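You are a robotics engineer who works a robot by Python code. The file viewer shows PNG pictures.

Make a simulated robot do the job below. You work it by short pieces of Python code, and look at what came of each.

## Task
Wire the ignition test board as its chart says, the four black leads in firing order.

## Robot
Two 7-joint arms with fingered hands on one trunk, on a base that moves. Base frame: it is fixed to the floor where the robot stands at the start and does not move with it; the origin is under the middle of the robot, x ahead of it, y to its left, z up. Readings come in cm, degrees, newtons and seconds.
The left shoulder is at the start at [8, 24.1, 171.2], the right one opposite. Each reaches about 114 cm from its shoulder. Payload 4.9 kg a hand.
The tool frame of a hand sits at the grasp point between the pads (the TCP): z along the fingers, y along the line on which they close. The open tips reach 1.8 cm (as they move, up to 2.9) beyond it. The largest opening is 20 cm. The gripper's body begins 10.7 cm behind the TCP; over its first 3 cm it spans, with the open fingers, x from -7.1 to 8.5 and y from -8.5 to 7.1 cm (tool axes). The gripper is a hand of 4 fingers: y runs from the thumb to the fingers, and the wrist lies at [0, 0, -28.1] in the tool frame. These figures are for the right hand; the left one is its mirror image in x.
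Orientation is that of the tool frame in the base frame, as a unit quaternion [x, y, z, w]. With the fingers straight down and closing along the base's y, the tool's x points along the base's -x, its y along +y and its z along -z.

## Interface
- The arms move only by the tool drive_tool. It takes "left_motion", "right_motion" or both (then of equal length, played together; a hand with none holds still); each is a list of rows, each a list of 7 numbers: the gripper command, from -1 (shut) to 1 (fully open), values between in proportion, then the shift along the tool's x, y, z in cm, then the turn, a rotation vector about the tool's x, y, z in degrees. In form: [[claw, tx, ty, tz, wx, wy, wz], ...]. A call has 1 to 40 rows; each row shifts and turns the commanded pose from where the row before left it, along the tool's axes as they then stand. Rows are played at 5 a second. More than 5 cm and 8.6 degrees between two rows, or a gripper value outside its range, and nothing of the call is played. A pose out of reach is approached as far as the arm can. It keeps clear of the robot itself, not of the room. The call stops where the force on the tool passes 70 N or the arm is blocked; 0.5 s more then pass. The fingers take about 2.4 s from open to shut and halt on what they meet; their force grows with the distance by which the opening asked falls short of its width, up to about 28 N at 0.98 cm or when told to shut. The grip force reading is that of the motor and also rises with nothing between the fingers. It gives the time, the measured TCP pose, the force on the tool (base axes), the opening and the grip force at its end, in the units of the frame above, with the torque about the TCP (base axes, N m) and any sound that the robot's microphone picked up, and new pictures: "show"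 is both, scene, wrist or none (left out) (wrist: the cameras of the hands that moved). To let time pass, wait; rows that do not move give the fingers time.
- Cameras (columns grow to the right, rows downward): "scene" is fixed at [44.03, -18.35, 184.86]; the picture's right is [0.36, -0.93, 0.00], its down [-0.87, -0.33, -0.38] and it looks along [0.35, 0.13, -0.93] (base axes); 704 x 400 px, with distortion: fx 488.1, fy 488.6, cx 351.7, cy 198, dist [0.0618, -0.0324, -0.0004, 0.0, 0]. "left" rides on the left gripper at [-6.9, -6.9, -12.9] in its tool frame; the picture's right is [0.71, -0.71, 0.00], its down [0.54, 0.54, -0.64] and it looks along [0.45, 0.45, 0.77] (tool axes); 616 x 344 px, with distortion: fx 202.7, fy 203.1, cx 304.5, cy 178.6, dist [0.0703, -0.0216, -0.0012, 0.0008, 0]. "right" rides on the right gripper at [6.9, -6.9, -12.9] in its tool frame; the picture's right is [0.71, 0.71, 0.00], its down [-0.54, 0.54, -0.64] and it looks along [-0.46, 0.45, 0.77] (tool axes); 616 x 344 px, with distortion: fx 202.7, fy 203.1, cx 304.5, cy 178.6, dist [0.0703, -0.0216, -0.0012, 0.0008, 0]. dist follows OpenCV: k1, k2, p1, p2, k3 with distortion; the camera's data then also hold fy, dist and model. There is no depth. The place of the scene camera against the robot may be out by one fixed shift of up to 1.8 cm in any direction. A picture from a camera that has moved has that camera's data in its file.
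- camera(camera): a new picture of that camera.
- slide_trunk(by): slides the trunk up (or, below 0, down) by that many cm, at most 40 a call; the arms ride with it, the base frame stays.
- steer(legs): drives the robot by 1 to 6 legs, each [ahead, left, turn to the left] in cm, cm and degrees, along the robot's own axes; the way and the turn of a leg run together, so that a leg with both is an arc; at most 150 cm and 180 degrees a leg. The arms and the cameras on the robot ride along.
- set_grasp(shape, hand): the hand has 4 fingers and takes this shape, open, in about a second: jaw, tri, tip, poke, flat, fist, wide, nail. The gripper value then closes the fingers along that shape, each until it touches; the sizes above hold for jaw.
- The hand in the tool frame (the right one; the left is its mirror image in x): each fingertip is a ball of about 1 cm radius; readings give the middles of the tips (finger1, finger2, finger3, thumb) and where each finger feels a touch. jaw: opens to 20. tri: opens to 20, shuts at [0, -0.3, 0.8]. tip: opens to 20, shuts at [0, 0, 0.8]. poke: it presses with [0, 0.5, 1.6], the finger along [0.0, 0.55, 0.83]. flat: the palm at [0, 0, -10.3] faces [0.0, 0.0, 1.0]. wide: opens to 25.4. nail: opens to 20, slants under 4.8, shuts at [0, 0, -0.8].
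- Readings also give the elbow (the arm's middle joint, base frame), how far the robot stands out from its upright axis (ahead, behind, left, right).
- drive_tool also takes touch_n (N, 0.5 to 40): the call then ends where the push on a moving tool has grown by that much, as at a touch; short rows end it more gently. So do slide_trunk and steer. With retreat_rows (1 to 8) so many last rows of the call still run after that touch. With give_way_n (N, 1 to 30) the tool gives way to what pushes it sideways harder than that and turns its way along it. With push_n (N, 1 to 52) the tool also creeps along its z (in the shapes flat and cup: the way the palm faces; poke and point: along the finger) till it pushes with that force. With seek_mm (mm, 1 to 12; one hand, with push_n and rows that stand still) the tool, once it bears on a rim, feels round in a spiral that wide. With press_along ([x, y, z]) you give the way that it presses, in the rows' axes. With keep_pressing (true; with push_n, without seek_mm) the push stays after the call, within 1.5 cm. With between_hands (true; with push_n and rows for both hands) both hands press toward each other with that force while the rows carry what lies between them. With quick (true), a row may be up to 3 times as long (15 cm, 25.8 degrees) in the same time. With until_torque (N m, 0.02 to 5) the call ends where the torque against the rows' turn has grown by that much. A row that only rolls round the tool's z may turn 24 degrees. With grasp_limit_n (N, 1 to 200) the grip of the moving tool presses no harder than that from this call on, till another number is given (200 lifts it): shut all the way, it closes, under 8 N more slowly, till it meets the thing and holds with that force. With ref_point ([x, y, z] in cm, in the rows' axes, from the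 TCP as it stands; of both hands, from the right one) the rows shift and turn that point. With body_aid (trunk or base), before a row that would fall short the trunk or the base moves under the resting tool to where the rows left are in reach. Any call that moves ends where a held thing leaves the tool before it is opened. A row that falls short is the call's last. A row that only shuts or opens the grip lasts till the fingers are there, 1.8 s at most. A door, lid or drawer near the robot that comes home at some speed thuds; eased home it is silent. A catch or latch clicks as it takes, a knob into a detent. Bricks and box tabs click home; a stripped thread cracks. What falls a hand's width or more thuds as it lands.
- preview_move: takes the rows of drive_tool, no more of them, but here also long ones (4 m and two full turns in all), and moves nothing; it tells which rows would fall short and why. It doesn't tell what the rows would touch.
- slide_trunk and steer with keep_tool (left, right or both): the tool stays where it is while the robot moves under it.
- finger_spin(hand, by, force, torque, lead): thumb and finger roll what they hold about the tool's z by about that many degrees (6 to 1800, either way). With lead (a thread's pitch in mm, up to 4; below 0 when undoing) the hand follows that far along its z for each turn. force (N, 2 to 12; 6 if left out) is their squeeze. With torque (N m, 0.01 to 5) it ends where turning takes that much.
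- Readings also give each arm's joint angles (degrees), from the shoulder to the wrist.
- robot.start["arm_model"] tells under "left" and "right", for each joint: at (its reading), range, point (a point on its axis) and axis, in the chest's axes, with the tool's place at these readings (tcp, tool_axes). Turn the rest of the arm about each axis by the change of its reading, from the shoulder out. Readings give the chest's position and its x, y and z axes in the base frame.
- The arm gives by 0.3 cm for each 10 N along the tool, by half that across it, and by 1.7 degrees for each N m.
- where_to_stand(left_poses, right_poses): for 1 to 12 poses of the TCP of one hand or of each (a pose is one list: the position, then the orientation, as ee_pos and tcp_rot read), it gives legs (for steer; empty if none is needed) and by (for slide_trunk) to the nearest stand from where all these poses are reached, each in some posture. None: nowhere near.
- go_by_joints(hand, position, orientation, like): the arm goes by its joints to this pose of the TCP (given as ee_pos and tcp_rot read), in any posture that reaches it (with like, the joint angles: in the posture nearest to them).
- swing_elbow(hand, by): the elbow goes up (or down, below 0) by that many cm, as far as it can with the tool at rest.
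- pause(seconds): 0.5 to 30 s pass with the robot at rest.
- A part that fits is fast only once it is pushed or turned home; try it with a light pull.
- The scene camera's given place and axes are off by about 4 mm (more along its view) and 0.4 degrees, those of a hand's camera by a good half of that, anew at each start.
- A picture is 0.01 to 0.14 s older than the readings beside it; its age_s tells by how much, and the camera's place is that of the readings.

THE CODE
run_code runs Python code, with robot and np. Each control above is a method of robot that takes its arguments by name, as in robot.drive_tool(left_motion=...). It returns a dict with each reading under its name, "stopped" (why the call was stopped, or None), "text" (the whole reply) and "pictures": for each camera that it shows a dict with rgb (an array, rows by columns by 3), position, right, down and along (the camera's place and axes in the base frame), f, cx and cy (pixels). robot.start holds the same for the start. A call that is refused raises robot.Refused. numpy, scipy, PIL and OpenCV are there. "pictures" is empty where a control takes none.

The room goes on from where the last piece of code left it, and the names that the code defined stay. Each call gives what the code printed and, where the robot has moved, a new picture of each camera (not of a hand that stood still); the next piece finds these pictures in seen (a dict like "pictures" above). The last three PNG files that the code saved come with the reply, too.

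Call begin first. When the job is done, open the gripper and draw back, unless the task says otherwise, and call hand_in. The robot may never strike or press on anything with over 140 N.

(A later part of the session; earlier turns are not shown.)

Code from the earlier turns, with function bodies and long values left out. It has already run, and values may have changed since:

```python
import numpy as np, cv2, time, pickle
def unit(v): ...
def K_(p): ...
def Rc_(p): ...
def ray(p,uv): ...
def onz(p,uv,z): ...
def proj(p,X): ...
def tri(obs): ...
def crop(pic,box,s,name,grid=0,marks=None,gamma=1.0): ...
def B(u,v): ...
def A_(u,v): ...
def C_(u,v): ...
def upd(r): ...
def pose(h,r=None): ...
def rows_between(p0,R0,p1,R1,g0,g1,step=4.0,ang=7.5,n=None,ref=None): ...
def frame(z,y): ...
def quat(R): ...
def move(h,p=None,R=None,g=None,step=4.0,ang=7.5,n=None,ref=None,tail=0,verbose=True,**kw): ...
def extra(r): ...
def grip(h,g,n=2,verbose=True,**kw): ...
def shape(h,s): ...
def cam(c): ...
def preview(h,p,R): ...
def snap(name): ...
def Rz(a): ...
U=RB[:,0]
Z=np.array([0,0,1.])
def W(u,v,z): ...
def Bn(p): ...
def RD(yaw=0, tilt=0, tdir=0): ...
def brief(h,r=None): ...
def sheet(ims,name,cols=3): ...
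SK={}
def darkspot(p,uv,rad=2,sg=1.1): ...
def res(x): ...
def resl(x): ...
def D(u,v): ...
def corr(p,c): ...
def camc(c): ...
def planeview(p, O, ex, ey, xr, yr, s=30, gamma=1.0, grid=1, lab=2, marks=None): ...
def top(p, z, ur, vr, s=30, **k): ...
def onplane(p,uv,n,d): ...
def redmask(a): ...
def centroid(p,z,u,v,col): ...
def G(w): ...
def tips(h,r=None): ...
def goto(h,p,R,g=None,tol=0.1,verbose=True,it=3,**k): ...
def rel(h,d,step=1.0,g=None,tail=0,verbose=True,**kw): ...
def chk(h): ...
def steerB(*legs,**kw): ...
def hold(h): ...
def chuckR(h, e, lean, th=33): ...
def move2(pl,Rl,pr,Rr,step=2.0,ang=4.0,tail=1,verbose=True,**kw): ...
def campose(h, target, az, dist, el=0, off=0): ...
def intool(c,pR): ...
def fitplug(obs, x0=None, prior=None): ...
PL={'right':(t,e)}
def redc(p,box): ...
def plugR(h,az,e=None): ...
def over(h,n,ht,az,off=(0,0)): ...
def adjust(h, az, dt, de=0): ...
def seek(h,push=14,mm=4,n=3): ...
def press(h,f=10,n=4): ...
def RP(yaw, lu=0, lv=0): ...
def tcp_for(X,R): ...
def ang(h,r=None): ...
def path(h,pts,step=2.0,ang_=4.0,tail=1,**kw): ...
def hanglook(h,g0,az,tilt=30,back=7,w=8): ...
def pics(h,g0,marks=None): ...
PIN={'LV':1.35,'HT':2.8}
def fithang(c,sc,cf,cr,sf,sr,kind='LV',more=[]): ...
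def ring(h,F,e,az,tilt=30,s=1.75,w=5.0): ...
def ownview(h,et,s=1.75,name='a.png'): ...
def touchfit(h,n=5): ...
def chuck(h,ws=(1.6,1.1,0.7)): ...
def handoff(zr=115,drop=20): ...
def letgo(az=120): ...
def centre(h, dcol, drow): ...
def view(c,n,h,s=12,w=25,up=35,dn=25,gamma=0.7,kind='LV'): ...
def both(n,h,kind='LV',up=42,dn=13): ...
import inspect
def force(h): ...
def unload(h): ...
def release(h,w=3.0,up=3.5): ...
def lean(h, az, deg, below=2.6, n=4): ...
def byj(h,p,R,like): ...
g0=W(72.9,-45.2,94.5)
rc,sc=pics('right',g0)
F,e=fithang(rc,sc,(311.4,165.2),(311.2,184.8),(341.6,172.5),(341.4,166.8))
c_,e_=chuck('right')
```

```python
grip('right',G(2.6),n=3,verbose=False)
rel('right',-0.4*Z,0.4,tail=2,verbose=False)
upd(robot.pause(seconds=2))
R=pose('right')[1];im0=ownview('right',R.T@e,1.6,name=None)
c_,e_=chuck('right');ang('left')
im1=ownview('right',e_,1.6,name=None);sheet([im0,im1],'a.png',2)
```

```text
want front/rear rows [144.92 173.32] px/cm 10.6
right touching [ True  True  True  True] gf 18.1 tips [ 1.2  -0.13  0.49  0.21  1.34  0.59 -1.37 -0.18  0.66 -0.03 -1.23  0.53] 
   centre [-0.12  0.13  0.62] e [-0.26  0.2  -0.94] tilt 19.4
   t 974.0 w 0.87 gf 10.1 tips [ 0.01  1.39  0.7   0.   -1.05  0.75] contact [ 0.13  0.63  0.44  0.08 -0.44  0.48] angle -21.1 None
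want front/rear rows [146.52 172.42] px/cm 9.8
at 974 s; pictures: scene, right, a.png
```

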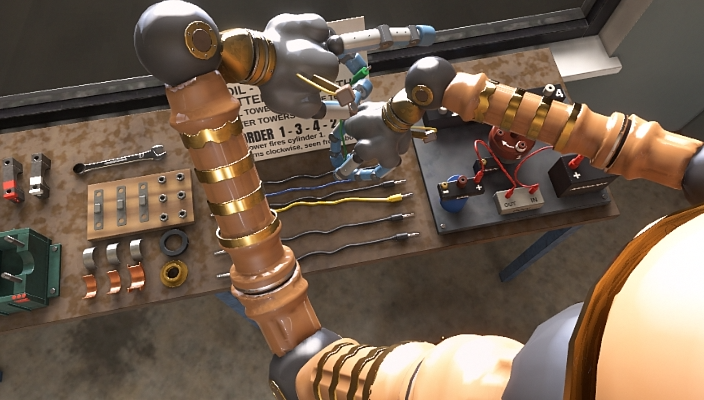

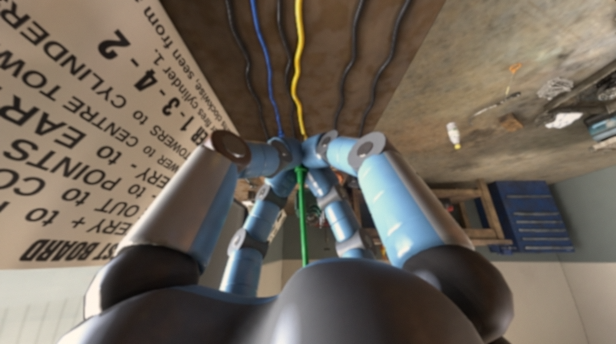

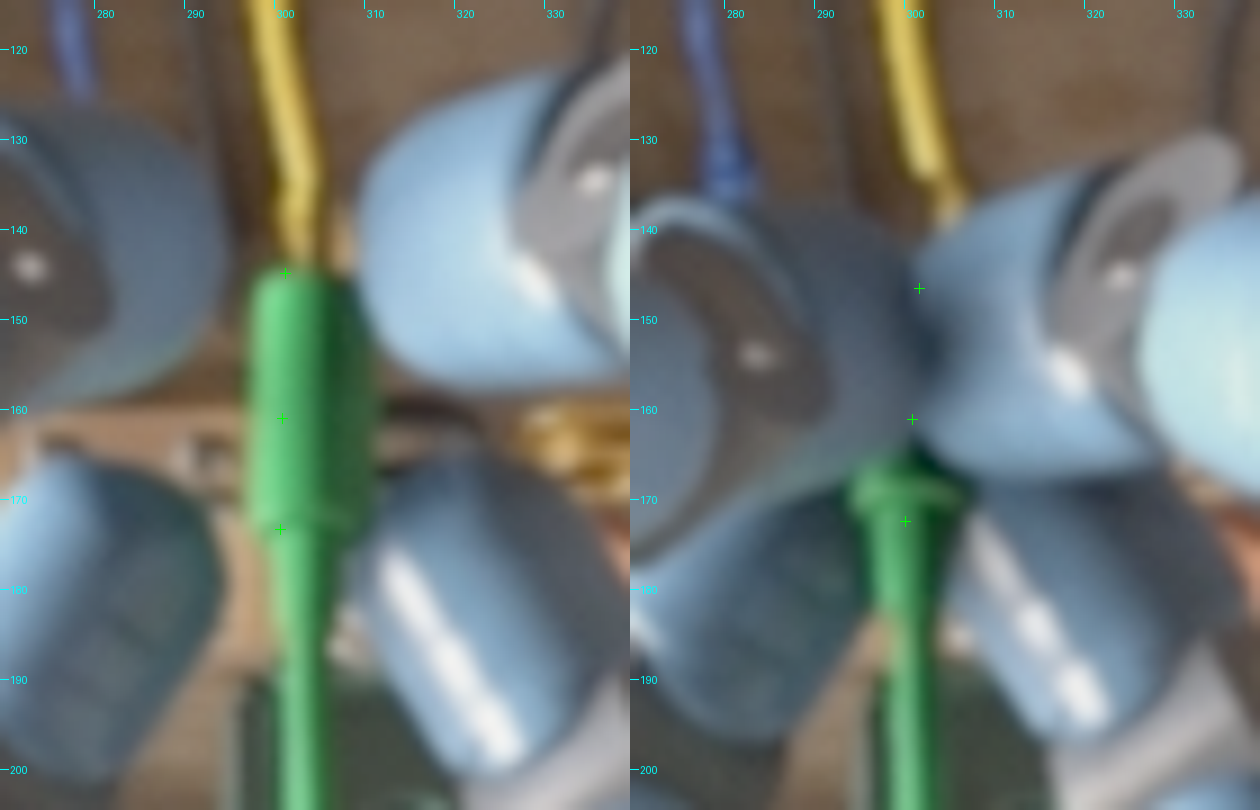

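```python
c_,e_=touchfit('right',6)
PL['right']=(c_-(PIN['LV']+1.7)*e_,e_)
pl,Rl=pose('left');pr,Rr=pose('right')
r=move2(W(70,-38,118),RP(-125,-10,38),W(71,-48,100),None,verbose=False);ang('left');chk('right');extra(r)
r=move2(W(69,-31,108),RP(-180,-10,25),W(70,-49,115),RD(45,15,-90),verbose=False);ang('left');chk('right');extra(r)
r=move2(W(68,-36,99),RP(-225,-10,25),W(70,-49,119),RD(45,8,-90));ang('left');chk('right');extra(r)
```

```text
right touching [ True  True  True  True] gf 18.5 tips [ 1.21 -0.09  0.47  0.08  1.43  0.62 -1.37 -0.18  0.66 -0.03 -1.23  0.53] 
   centre [-0.13  0.1   0.61] e [-0.28  0.23 -0.93] tilt 21.5
   t 979.5 w 1.03 gf 9.5 tips [ 0.03  1.24  0.77  0.05 -1.24  0.71] contact [ 0.18  0.56  0.48  0.17 -0.5   0.37] angle -23.9 None
    right [[1.13, 0.04, 0.5], [0.08, 1.43, 0.62], [-1.37, -0.18, 0.66], [-0.03, -1.23, 0.53]] [[0.43, 0.04, 0.76], [-0.02, 0.69, 0.46], [-0.77, 0.0, 0.59], [-0.02, -0.51, 0.72]]
   t 983.0 w 0.98 gf 10.5 tips [-0.05  1.2   0.59  0.05 -1.24  0.71] contact [-0.04  0.65  0.38 -0.02 -0.5   0.38] angle -22.7 None
    right [[1.1, -0.05, 0.48], [0.08, 1.43, 0.62], [-1.37, -0.18, 0.66], [-0.03, -1.23, 0.53]] [[0.5, -0.03, 0.61], [-0.18, 0.77, 0.49], [-0.77, -0.02, 0.5], [0.03, -0.5, 0.73]]
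left t 986.3 B [ 68.15 -35.98  98.89] z [ 0.17 -0.42 -0.89] y [-0.72 -0.67  0.18] F [0.2, -0.4, -0.6] w 0.92 gf 9.8 J [107, 7, -65, 106, 36, -109, -152] stop None
right t 986.3 B [ 69.86 -48.76 118.96] z [ 0.01  0.14 -0.99] y [-0.71  0.7   0.09] F [0.2, 0.0, -0.6] w 1.58 gf 18.0 J [-21, 58, -58, 76, 52, -100, -65] stop None
   t 986.3 w 0.92 gf 9.8 tips [-0.01  1.28  0.73  0.05 -1.24  0.71] contact [ 0.12  0.6   0.43  0.05 -0.42  0.42] angle -21.5 None
    right [[1.1, -0.05, 0.48], [0.08, 1.43, 0.62], [-1.37, -0.18, 0.66], [-0.03, -1.23, 0.53]] [[0.52, 0.01, 0.68], [-0.13, 0.77, 0.47], [-0.86, 0.01, 0.5], [0.06, -0.44, 0.7]]
at 986 s; pictures: scene, right, left
```

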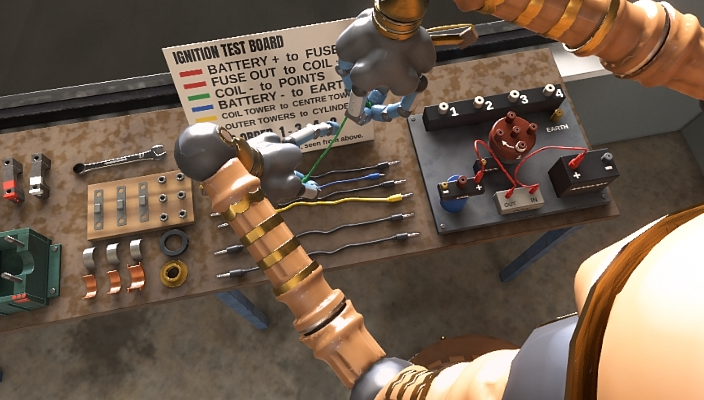

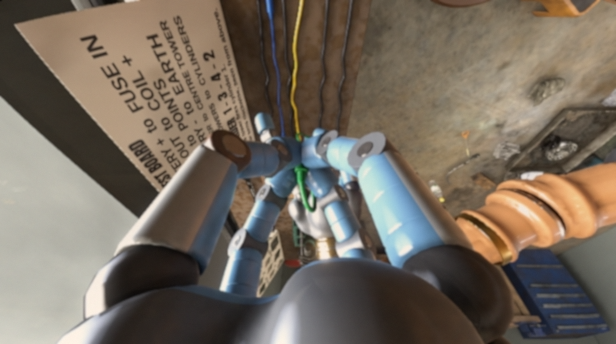

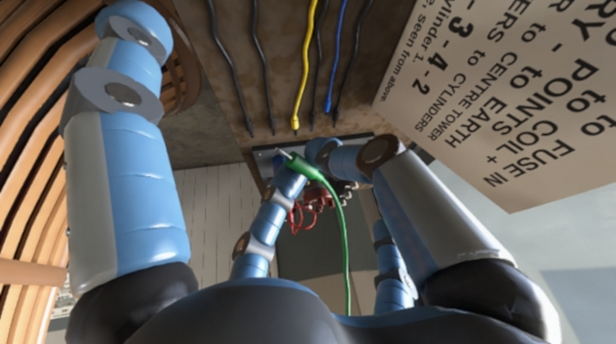

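```python
letgo()
g0=pose('right')[0]+W(0,2,-23.8)
rc,sc=hanglook('left',g0,120);chk('right')
```

```text
left t 999.1 B [ 65.17 -26.06 100.01] z [ 0.23 -0.41 -0.88] y [-0.3  -0.89  0.34] F [-0.6, -0.4, 0.0] w 7.96 gf 0.0 J [91, 8, -35, 103, 35, -113, -135] stop None
    right [[1.1, -0.05, 0.48], [0.11, 1.24, 0.55], [-1.37, -0.18, 0.66], [-0.03, -1.23, 0.53]] [[0.47, 0.01, 0.69], [-0.08, 0.66, 0.41], [-0.74, 0.05, 0.55], [-0.01, -0.59, 0.71]]
left t 1001.8 B [ 66.04 -40.12  96.93] z [ 0.25 -0.43 -0.87] y [-0.3  -0.89  0.35] F [-0.6, 0.3, 0.3] w 7.96 gf 0.1 J [86, -5, -36, 111, 27, -108, -133] stop None
    right [[1.1, -0.05, 0.48], [0.11, 1.24, 0.55], [-1.37, -0.18, 0.66], [-0.03, -1.23, 0.53]] [[0.5, -0.04, 0.64], [-0.16, 0.66, 0.41], [-0.83, -0.05, 0.53], [0.06, -0.46, 0.71]]
at 1002 s; pictures: scene, left, a.png
```

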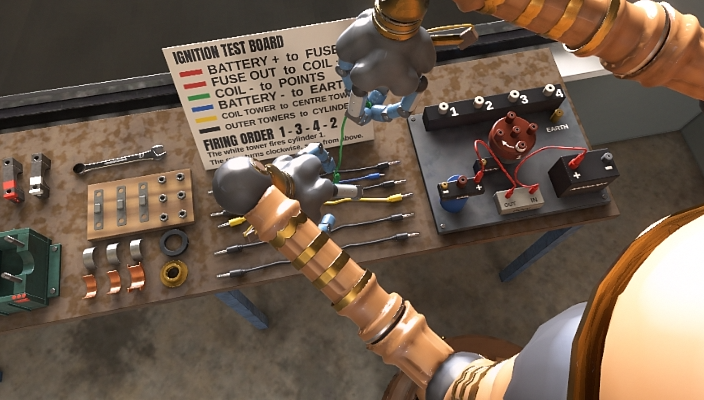

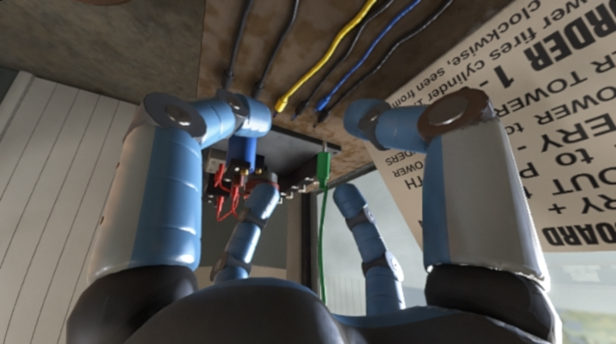

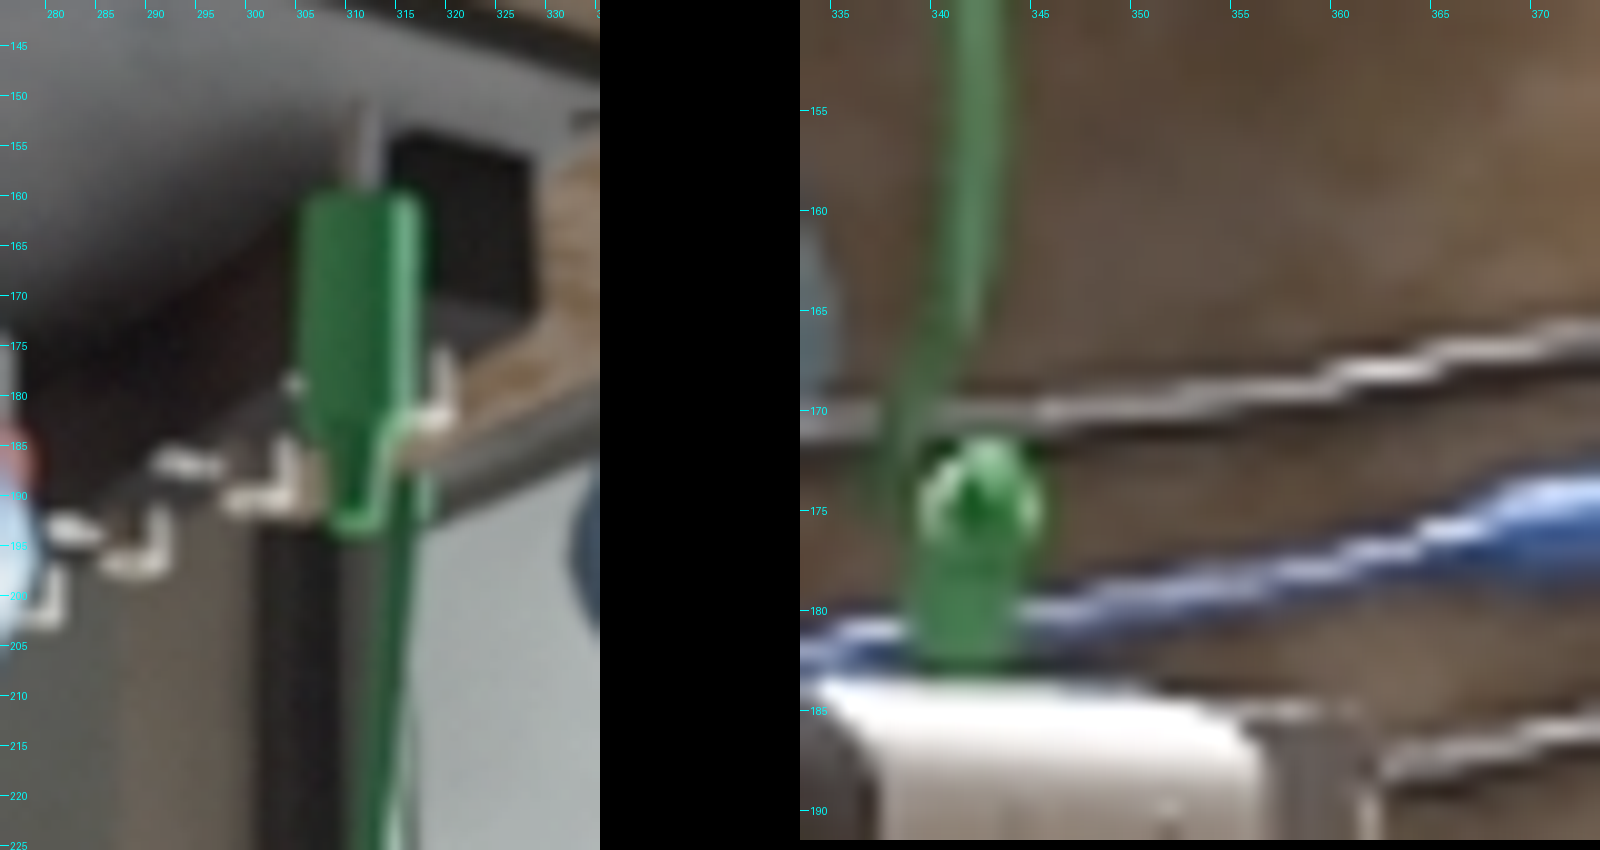

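```python
upd(robot.pause(seconds=12));chk('right')
rc,sc=pics('left',g0+W(1,1,0))
```

```text
right [[1.12, -0.03, 0.51], [0.11, 1.24, 0.55], [-1.44, -0.25, 0.57], [-0.03, -1.23, 0.53]] [[0.53, 0.01, 0.6], [-0.02, 0.73, 0.47], [-0.8, -0.02, 0.45], [-0.09, -0.46, 0.7]]
at 1016 s; pictures: scene, a.png
```

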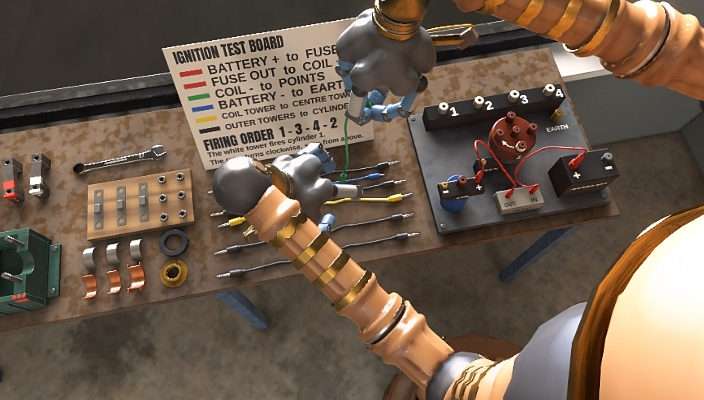

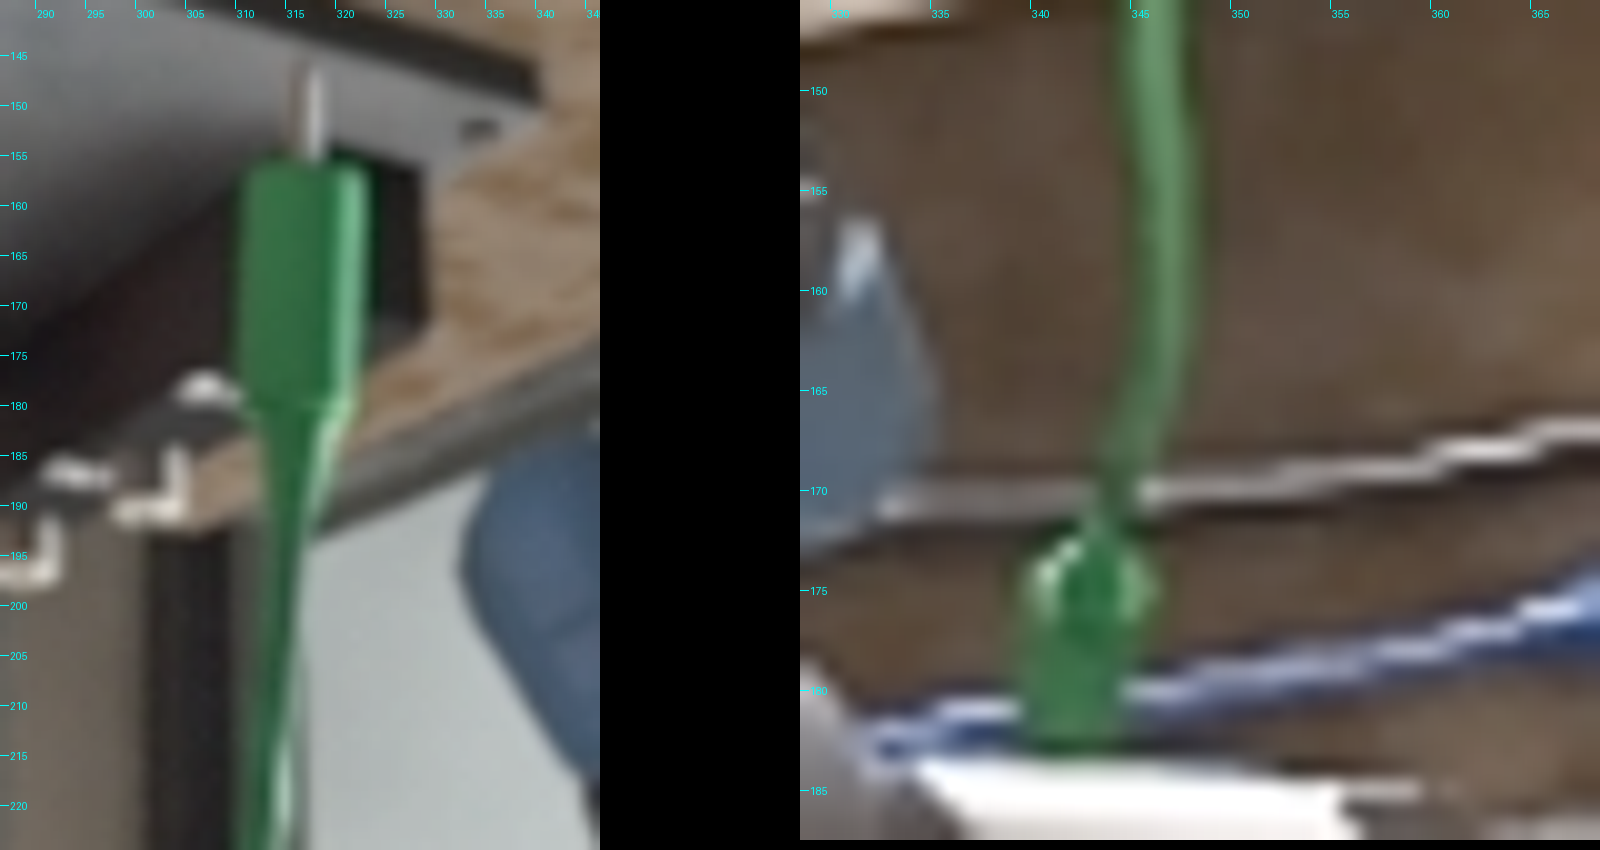

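```python
F,e=fithang(rc,sc,(317,157),(316,180.5),(342.2,180.5),(343,174.8))
im=ring('left',F,e,125,tilt=28,s=1.7);chk('right')
```

```text
front [ 69.86 -44.27  93.11] e [-0.02 -0.07  1.  ] [0.62 0.05 0.68 0.45 0.75 0.93 0.69 1.21]
rel [ 0.32  0.4  -0.86] 30.8
left t 1020.6 B [ 69.68 -44.07  95.4 ] z [ 0.27 -0.38 -0.88] y [-0.22 -0.92  0.33] F [-0.3, -0.5, 0.1] w 5.12 gf 0.1 J [82, -5, -40, 110, 24, -101, -123] stop None
want front/rear rows [143.9  173.79] px/cm 11.2
    right [[1.12, -0.03, 0.51], [0.11, 1.24, 0.55], [-1.43, -0.09, 0.53], [-0.03, -1.23, 0.53]] [[0.48, -0.06, 0.62], [-0.03, 0.65, 0.44], [-0.8, -0.05, 0.43], [0.03, -0.52, 0.49]]
at 1023 s; pictures: scene, left, a.png
```

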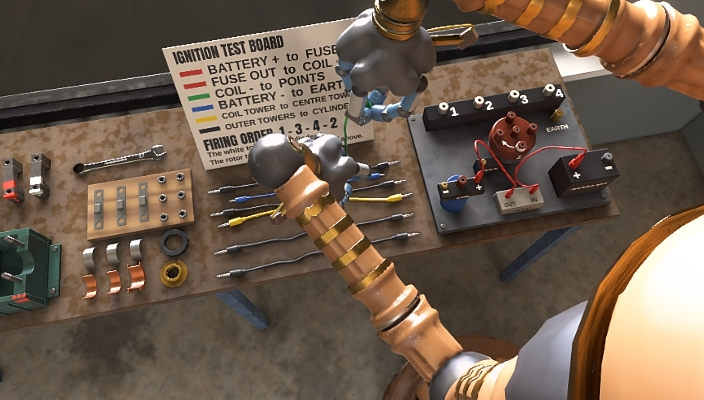

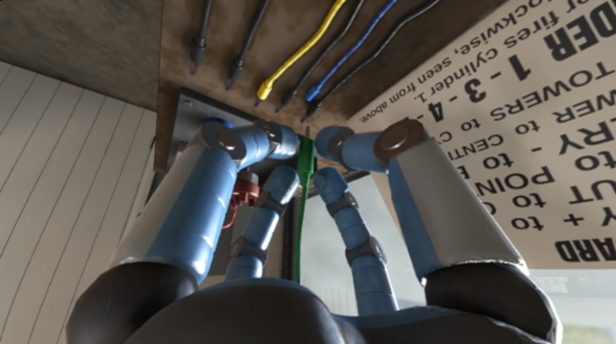

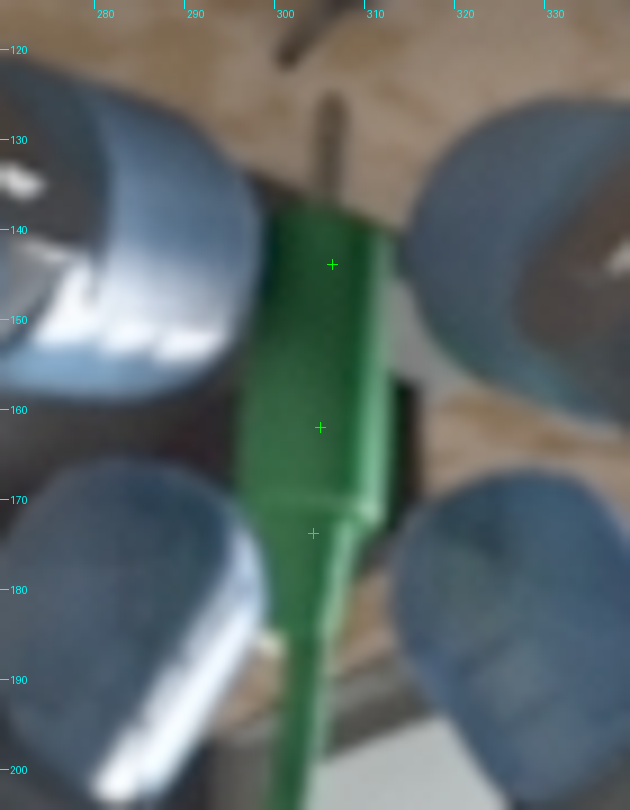

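```python
rel('left',0.8*(Rz(125)@U),0.4,tail=3,verbose=False)
upd(robot.pause(seconds=2))
R=pose('left')[1];im0=ownview('left',R.T@e,1.7)
```

```text
want front/rear rows [145.9  175.86] px/cm 11.3
at 1027 s; pictures: scene, left, a.png
```

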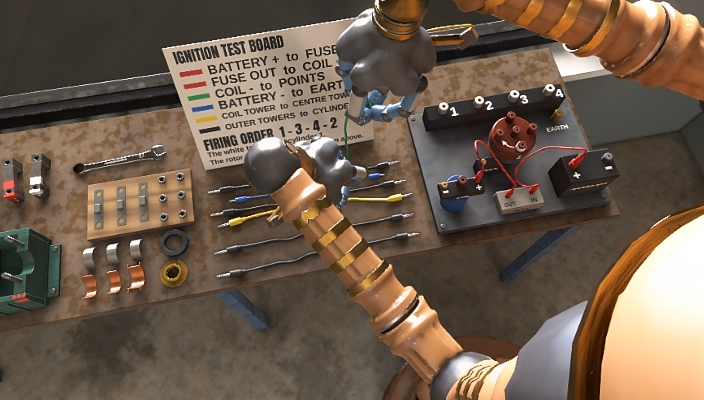

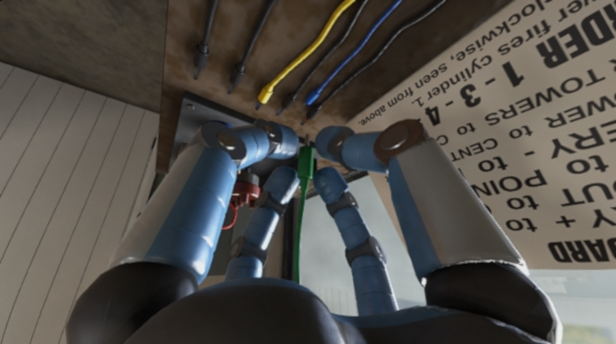

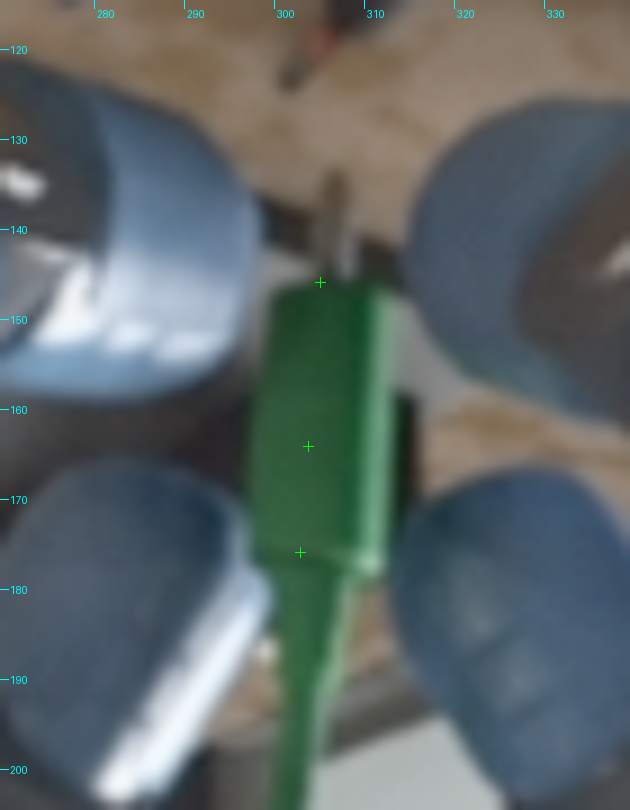

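```python
centre('left',-0.8,1.0)
c_,e_=chuck('left');chk('right')
PL['left']=(c_-(PIN['LV']+1.5)*e_,e_)
im1=ownview('left',e_,1.5,name=None)
c=camc('left');o=intool(c,pose('left'))
sheet([im1,crop(c,(60,90,480,344),2.8,None,grid=20,gamma=0.7)],'a.png',2) if False else crop(c,(100,90,480,344),4,'b.png',grid=20,gamma=0.7)
im1.save('a.png')
```

```text
left touching [ True  True  True  True] gf 28.0 tips [-1.28 -0.03  0.54 -0.01  1.25  0.42  1.32  0.02  0.43  0.01 -1.4   0.47] 
   centre [-0.04 -0.05  0.44] e [ 0.14  0.2  -0.97] tilt 14.1
    right [[1.12, -0.03, 0.51], [0.11, 1.24, 0.55], [-1.43, -0.22, 0.51], [-0.03, -1.23, 0.53]] [[0.57, 0.06, 0.61], [-0.1, 0.64, 0.42], [-0.85, 0.0, 0.43], [0.0, -0.51, 0.59]]
want front/rear rows [151.17 176.53] px/cm 9.6
at 1035 s; pictures: scene, left, b.png, a.png
```

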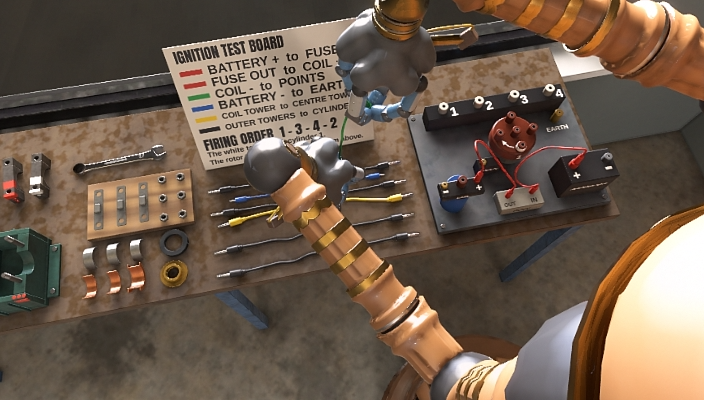

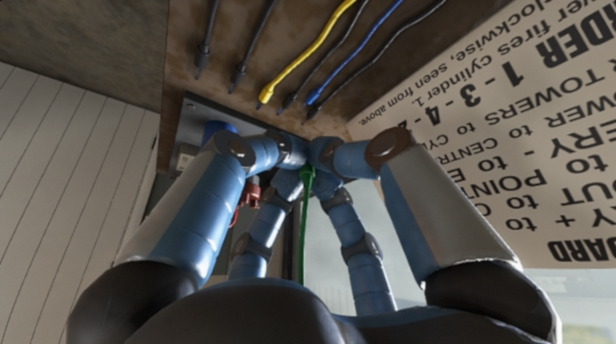

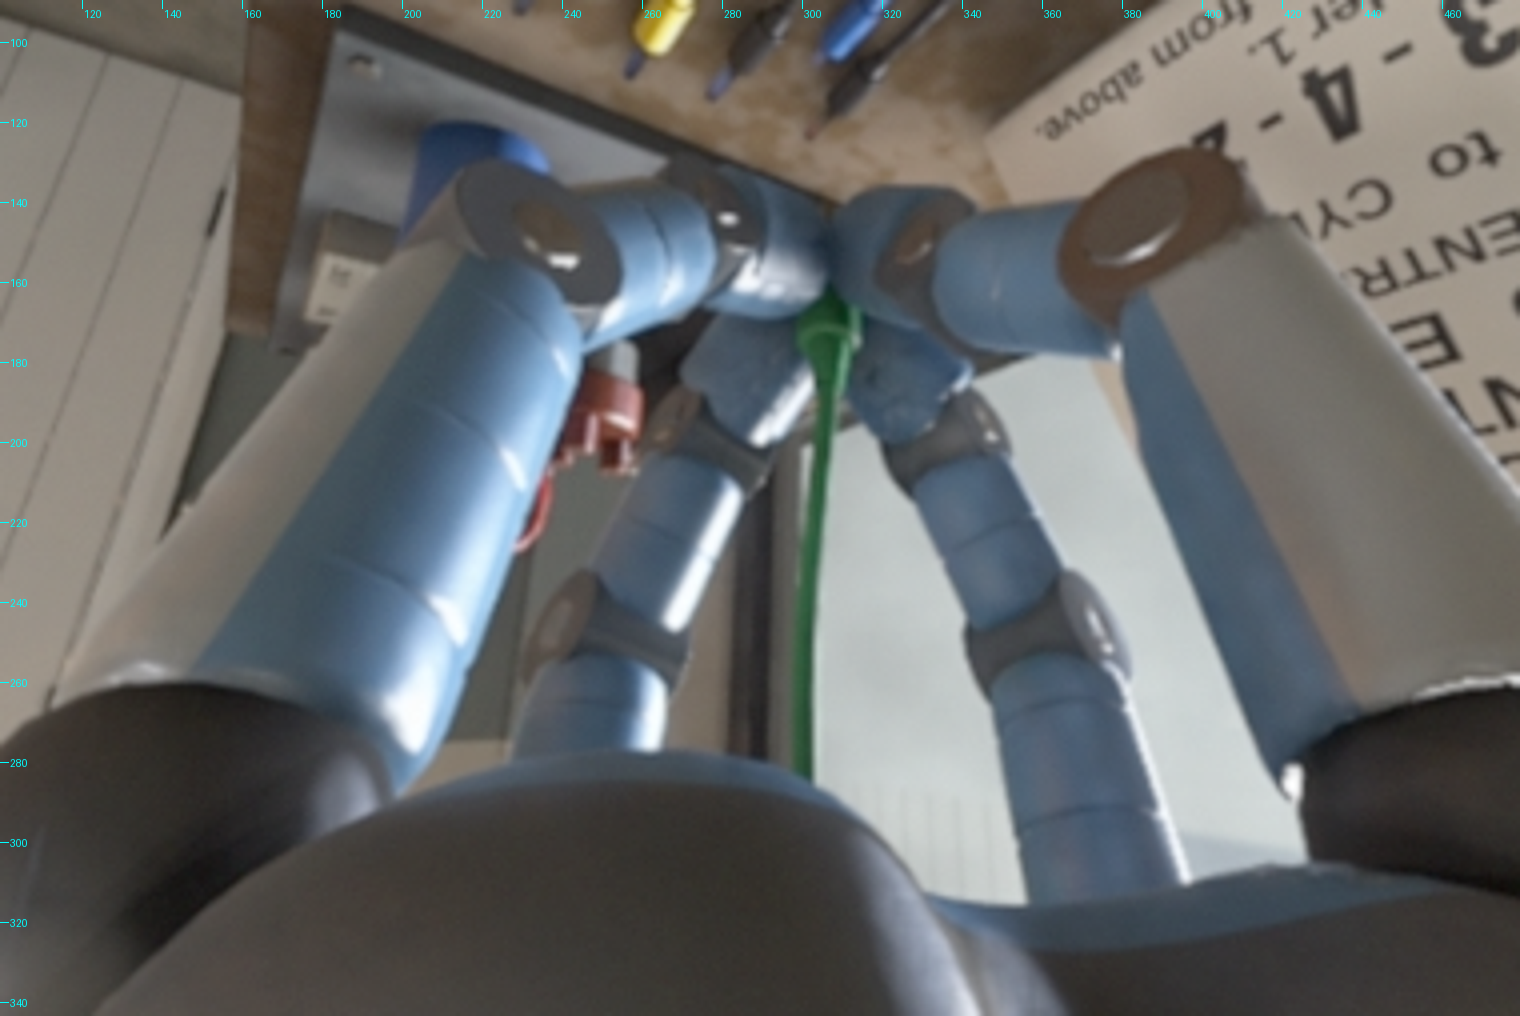

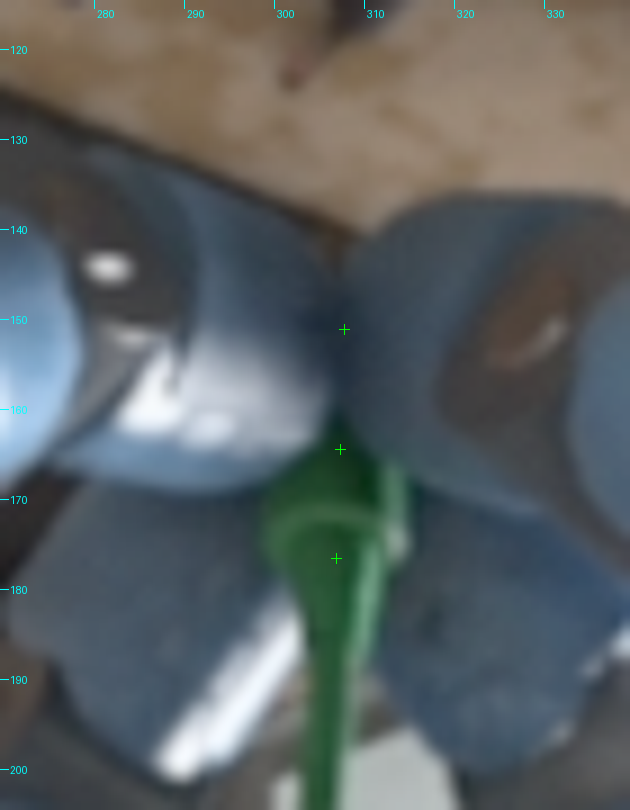

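```python
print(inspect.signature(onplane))
def hit(o,uv,ax,val):
    d=np.array(ray(o,uv));d=d.reshape(-1,3)[-1] if d.ndim>1 else d;t=(val-o['position'][ax])/d[ax];return o['position']+t*d
for nm,ax,pts in (('-x',1,[(281,147),(236,148)]),('-y',0,[(328,150),(382,143)]),('+y',0,[(266,195),(238,243)]),('+x',1,[(346,196),(373,245)])):
    print(nm,[hit(o,q,ax,-1.1).round(2) for q in pts])
sc=camc('scene');crop(sc,(420,80,630,230),8,'a.png',gamma=0.8)
```

```text
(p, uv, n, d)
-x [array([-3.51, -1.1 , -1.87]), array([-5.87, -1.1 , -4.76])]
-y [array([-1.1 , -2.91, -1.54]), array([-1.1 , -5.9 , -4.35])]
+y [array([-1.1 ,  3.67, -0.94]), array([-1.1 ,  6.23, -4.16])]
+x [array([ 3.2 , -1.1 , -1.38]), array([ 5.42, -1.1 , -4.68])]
at 1035 s; pictures: a.png
```

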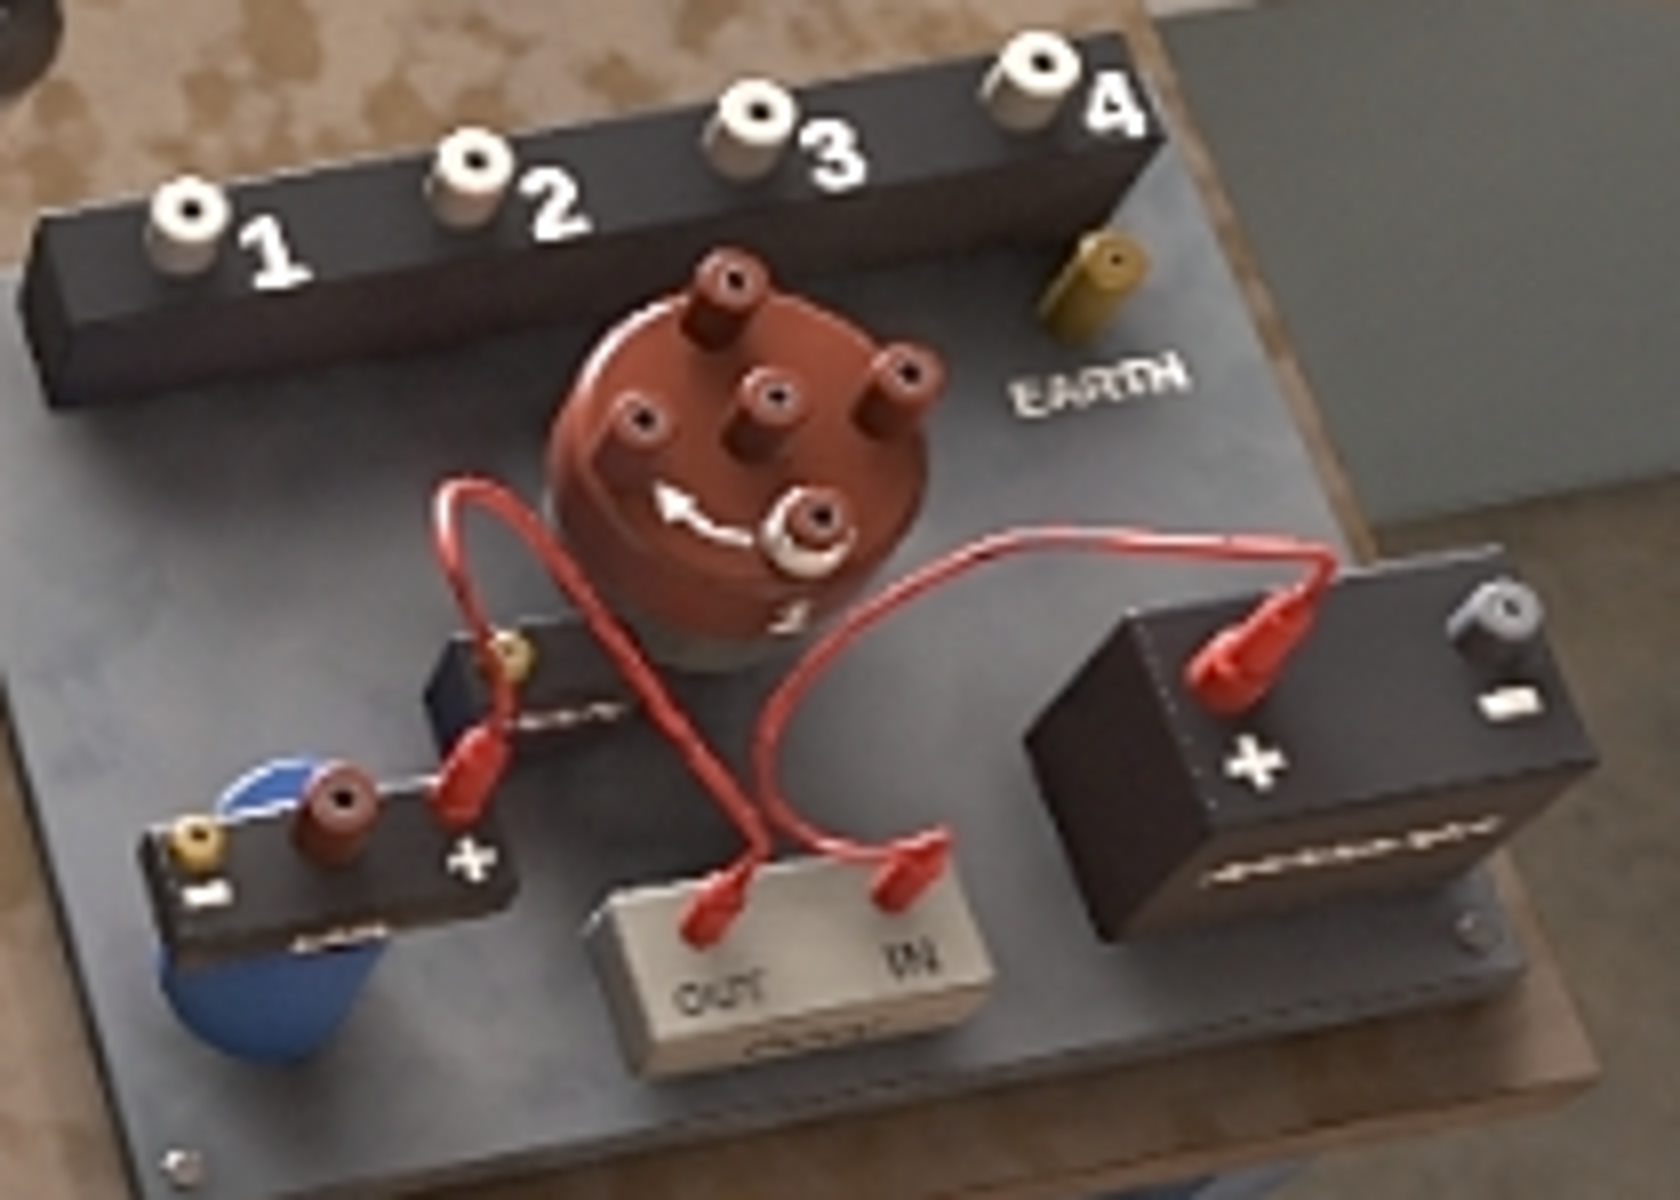

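```python
SB={k:Bn(v) for k,v in SK.items()};SB={k:np.array([v[0],v[1],v[2]-0.4]) for k,v in SB.items()}
FILLED={'B+':'LV','IN':'LV','OUT':'LV','C+':'LV'}
def sdcyl(P,c,r,z0,z1):
    a=np.hypot(P[:,0]-c[0],P[:,1]-c[1])-r;b=np.maximum(P[:,2]-z1,z0-P[:,2])
    return np.where((a>0)&(b>0),np.hypot(a,b),np.maximum(a,b))
def sdbox(P,lo,hi):
    q=np.maximum(np.array(lo)-P,P-np.array(hi));return np.linalg.norm(np.maximum(q,0),axis=1)+np.minimum(q.max(1),0)
def obst(P,skip=None,filled=None):
    filled=FILLED if filled is None else filled
    D={'cap':sdcyl(P,(76.9,-84.7),5.2,77,86.4),'coilblk':sdbox(P,(64.3,-74.7,85),(68.6,-64.3,87.3)),'coil':sdcyl(P,(66.8,-69.3),3.1,77,86),
       'fuse':sdbox(P,(61.3,-89,77),(66.5,-78.3,80.8)),'batt':sdbox(P,(62,-104.7,77),(69.3,-92.5,86.3)),'cyl':sdbox(P,(86.2,-101.5,77),(90.2,-67.8,82.7)),
       'board':sdbox(P,(59.5,-106,70),(91.5,-63.9,77.5))}
    for k,c in SB.items():
        if k==skip:continue
        if k not in('IN','OUT'):D[k]=sdcyl(P,c,1.05 if k[0]=='c' and k!='ctr' else 0.9,77,c[2])
        if k in filled:D['plug '+k]=np.minimum(sdcyl(P,c,0.75 if filled[k]=='HT' else 0.6,c[2],c[2]+2.8),sdcyl(P,c,0.42,c[2],c[2]+4.0))
    return D
def handpts(h,w=0):
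    ch=[(1.3+w,0.5,1.0),(3.3+w*0.85,-1.45,1.15),(5.8+w*0.5,-4.5,1.25),(5.0,-11.5,1.5)];P=[];Rr=[];N=[]
    for j,d in enumerate(((1,0),(0,1),(-1,0),(0,-1))):
        for i,(a,b) in enumerate(zip(ch,ch[1:])):
            for t in np.linspace(0,1,7):
                r,z,q=np.array(a)*(1-t)+np.array(b)*t;P.append([d[0]*r,d[1]*r,z]);Rr.append(q);N.append('f%d.%d'%(j,i))
    P.append([6.9 if h=='right' else -6.9,-6.9,-12.9]);Rr.append(2.3);N.append('cam')
    P.append([0,0,-15]);Rr.append(6);N.append('palm')
    return np.array(P),np.array(Rr),N
RBt=np.array([Bn(x) for x in np.eye(3)]).T
def clear(h,n,az,kind='LV',e=None,s=1.45,w=0,filled=None,lift=0):
    R=RBt@plugR(h,az,e);e=PL[h][1] if e is None else e
    p=SB[n]+[0,0,lift]-R@(np.array([0,0,0.5])-s*e);P,Rr,N=handpts(h,w);P=p+P@R.T
    D=obst(P,n,filled);k=min(D,key=lambda k:(D[k]-Rr).min());i=np.argmin(D[k]-Rr)
    return round(float((D[k]-Rr)[i]),2),k,N[i]
def etool(h,t):
    t=np.radians(t);d=np.array([-1,1,0.]) if h=='right' else np.array([1,1,0.]);return d/np.sqrt(2)*np.sin(t)+np.array([0,0,-np.cos(t)])
for az in range(-180,180,15):
    print(az,'R pts',clear('right','pts',az,e=etool('right',17)),' L pts',clear('left','pts',az,e=etool('left',10)),' L C-',clear('left','C-',az,e=etool('left',12)))
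```

```text
-180 R pts (-1.3, 'coilblk', 'f0.1')  L pts (-1.27, 'tL', 'f1.1')  L C- (0.64, 'CT', 'f2.0')
-165 R pts (-1.01, 'tL', 'f2.1')  L pts (-1.27, 'tL', 'f1.1')  L C- (0.13, 'CT', 'f2.0')
-150 R pts (-0.64, 'tL', 'f2.1')  L pts (-0.48, 'cap', 'f2.1')  L C- (-0.24, 'CT', 'f2.0')
-135 R pts (-1.53, 'cap', 'f3.1')  L pts (-1.33, 'cap', 'f2.1')  L C- (-0.35, 'CT', 'f2.0')
-120 R pts (-1.94, 'cap', 'f3.1')  L pts (-1.61, 'cap', 'f2.0')  L C- (-0.23, 'CT', 'f2.0')
-105 R pts (-1.95, 'cap', 'f3.0')  L pts (-1.82, 'cap', 'f2.0')  L C- (0.15, 'CT', 'f2.0')
-90 R pts (-1.94, 'cap', 'f3.1')  L pts (-1.62, 'cap', 'f2.0')  L C- (0.46, 'CT', 'f3.0')
-75 R pts (-1.62, 'cap', 'f3.1')  L pts (-1.41, 'cap', 'f2.1')  L C- (-0.04, 'CT', 'f3.0')
-60 R pts (-1.36, 'cap', 'f0.1')  L pts (-1.1, 'cap', 'f3.1')  L C- (-0.31, 'CT', 'f3.0')
-45 R pts (-1.94, 'cap', 'f0.1')  L pts (-1.56, 'cap', 'f3.1')  L C- (-0.33, 'CT', 'f3.0')
-30 R pts (-1.94, 'cap', 'f0.1')  L pts (-1.76, 'cap', 'f3.0')  L C- (-0.12, 'CT', 'f3.0')
-15 R pts (-1.94, 'cap', 'f0.1')  L pts (-1.78, 'cap', 'f3.0')  L C- (0.35, 'CT', 'f3.0')
0 R pts (-1.79, 'cap', 'f0.1')  L pts (-1.86, 'tL', 'f3.1')  L C- (0.75, 'CT', 'f0.0')
15 R pts (-1.13, 'cap', 'f0.1')  L pts (-1.1, 'cap', 'f3.1')  L C- (0.44, 'CT', 'f0.0')
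30 R pts (-0.49, 'cap', 'f1.0')  L pts (-0.46, 'cap', 'f0.1')  L C- (0.26, 'CT', 'f0.0')
45 R pts (-0.89, 'cap', 'f1.0')  L pts (-1.01, 'cap', 'f0.0')  L C- (0.25, 'CT', 'f0.0')
60 R pts (-0.96, 'cap', 'f1.0')  L pts (-1.18, 'cap', 'f0.0')  L C- (0.4, 'CT', 'f0.0')
75 R pts (-0.97, 'tL', 'f1.1')  L pts (-1.18, 'tL', 'f0.1')  L C- (0.67, 'CT', 'f0.0')
90 R pts (-0.85, 'tL', 'f1.1')  L pts (-1.27, 'tL', 'f0.1')  L C- (0.87, 'CT', 'f1.0')
105 R pts (-1.3, 'coilblk', 'f3.1')  L pts (-1.0, 'coilblk', 'f2.1')  L C- (0.54, 'CT', 'f1.0')
120 R pts (-0.86, 'coilblk', 'f3.1')  L pts (-0.29, 'coilblk', 'f2.1')  L C- (0.32, 'CT', 'f1.0')
135 R pts (-0.34, 'cap', 'f2.0')  L pts (-0.66, 'cap', 'f1.0')  L C- (0.24, 'CT', 'f1.0')
150 R pts (-0.81, 'cap', 'f2.0')  L pts (-1.15, 'cap', 'f1.0')  L C- (0.31, 'CT', 'f1.0')
165 R pts (-0.96, 'cap', 'f2.0')  L pts (-1.18, 'cap', 'f1.0')  L C- (0.56, 'CT', 'f1.0')
at 1035 s; pictures: none, as the robot has not moved
```

```python
th=np.linspace(0,2*np.pi,24,endpoint=False)
mk=[W(76.9+5.2*np.cos(t),-84.7+5.2*np.sin(t),86.6) for t in th]+[W(u,v,87.6) for u in (64.3,68.6) for v in(-74.7,-64.3)]+[SK[k] for k in('pts','tL','t1','tR','tF','ctr','C-','CT')]+[SK[k]-2.4*Z for k in('tL','t1','tR','tF','ctr')]
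crop(sc,(432,105,545,205),14,'a.png',gamma=0.8,marks=proj(sc,mk))
for h,t in(('left',8),('left',12),('right',15),('right',20)):
    for lift in(0,0.7):
        L=[(clear(h,'pts',az,e=etool(h,t),lift=lift),az) for az in range(-180,180,3)];L.sort(key=lambda x:-x[0][0]);print(h,t,lift,L[:5])
```

```text
left 8 0 [((-0.12, 'coilblk', 'f2.1'), 120), ((-0.25, 'cap', 'f1.1'), 123), ((-0.37, 'cap', 'f0.1'), 27), ((-0.37, 'coilblk', 'f2.1'), 117), ((-0.39, 'cap', 'f1.1'), 126)]
left 8 0.7 [((0.09, 'cap', 'f1.0'), 120), ((-0.04, 'cap', 'f1.0'), 123), ((-0.09, 'coilblk', 'f2.1'), 117), ((-0.1, 'cap', 'f0.0'), 27), ((-0.15, 'cap', 'f1.0'), 126)]
left 12 0 [((-0.19, 'coilblk', 'f2.1'), 123), ((-0.19, 'cap', 'f1.0'), 126), ((-0.33, 'cap', 'f1.0'), 129), ((-0.35, 'cap', 'f0.0'), 27), ((-0.41, 'cap', 'f3.1'), 24)]
left 12 0.7 [((0.09, 'coilblk', 'f2.1'), 123), ((0.02, 'cap', 'f1.0'), 126), ((-0.09, 'cap', 'f1.0'), 129), ((-0.1, 'cap', 'f3.1'), 27), ((-0.14, 'coilblk', 'f2.1'), 120)]
right 15 0 [((-0.15, 'coilblk', 'f3.1'), 126), ((-0.19, 'cap', 'f2.0'), 129), ((-0.32, 'cap', 'f2.0'), 132), ((-0.36, 'cap', 'f0.1'), 24), ((-0.37, 'cap', 'f1.0'), 27)]
right 15 0.7 [((0.14, 'coilblk', 'f3.1'), 126), ((0.04, 'cap', 'f2.0'), 129), ((-0.06, 'cap', 'f2.0'), 132), ((-0.07, 'cap', 'f0.1'), 27), ((-0.13, 'coilblk', 'f3.1'), 123)]
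right 20 0 [((-0.07, 'cap', 'f2.0'), 132), ((-0.18, 'coilblk', 'f3.1'), 129), ((-0.19, 'cap', 'f2.0'), 135), ((-0.29, 'cap', 'f1.0'), 24), ((-0.3, 'cap', 'f2.0'), 138)]
right 20 0.7 [((0.17, 'cap', 'f2.0'), 132), ((0.07, 'cap', 'f2.0'), 135), ((0.06, 'coilblk', 'f3.1'), 129), ((-0.01, 'cap', 'f2.0'), 138), ((-0.04, 'cap', 'f1.0'), 27)]
at 1035 s; pictures: a.png
```

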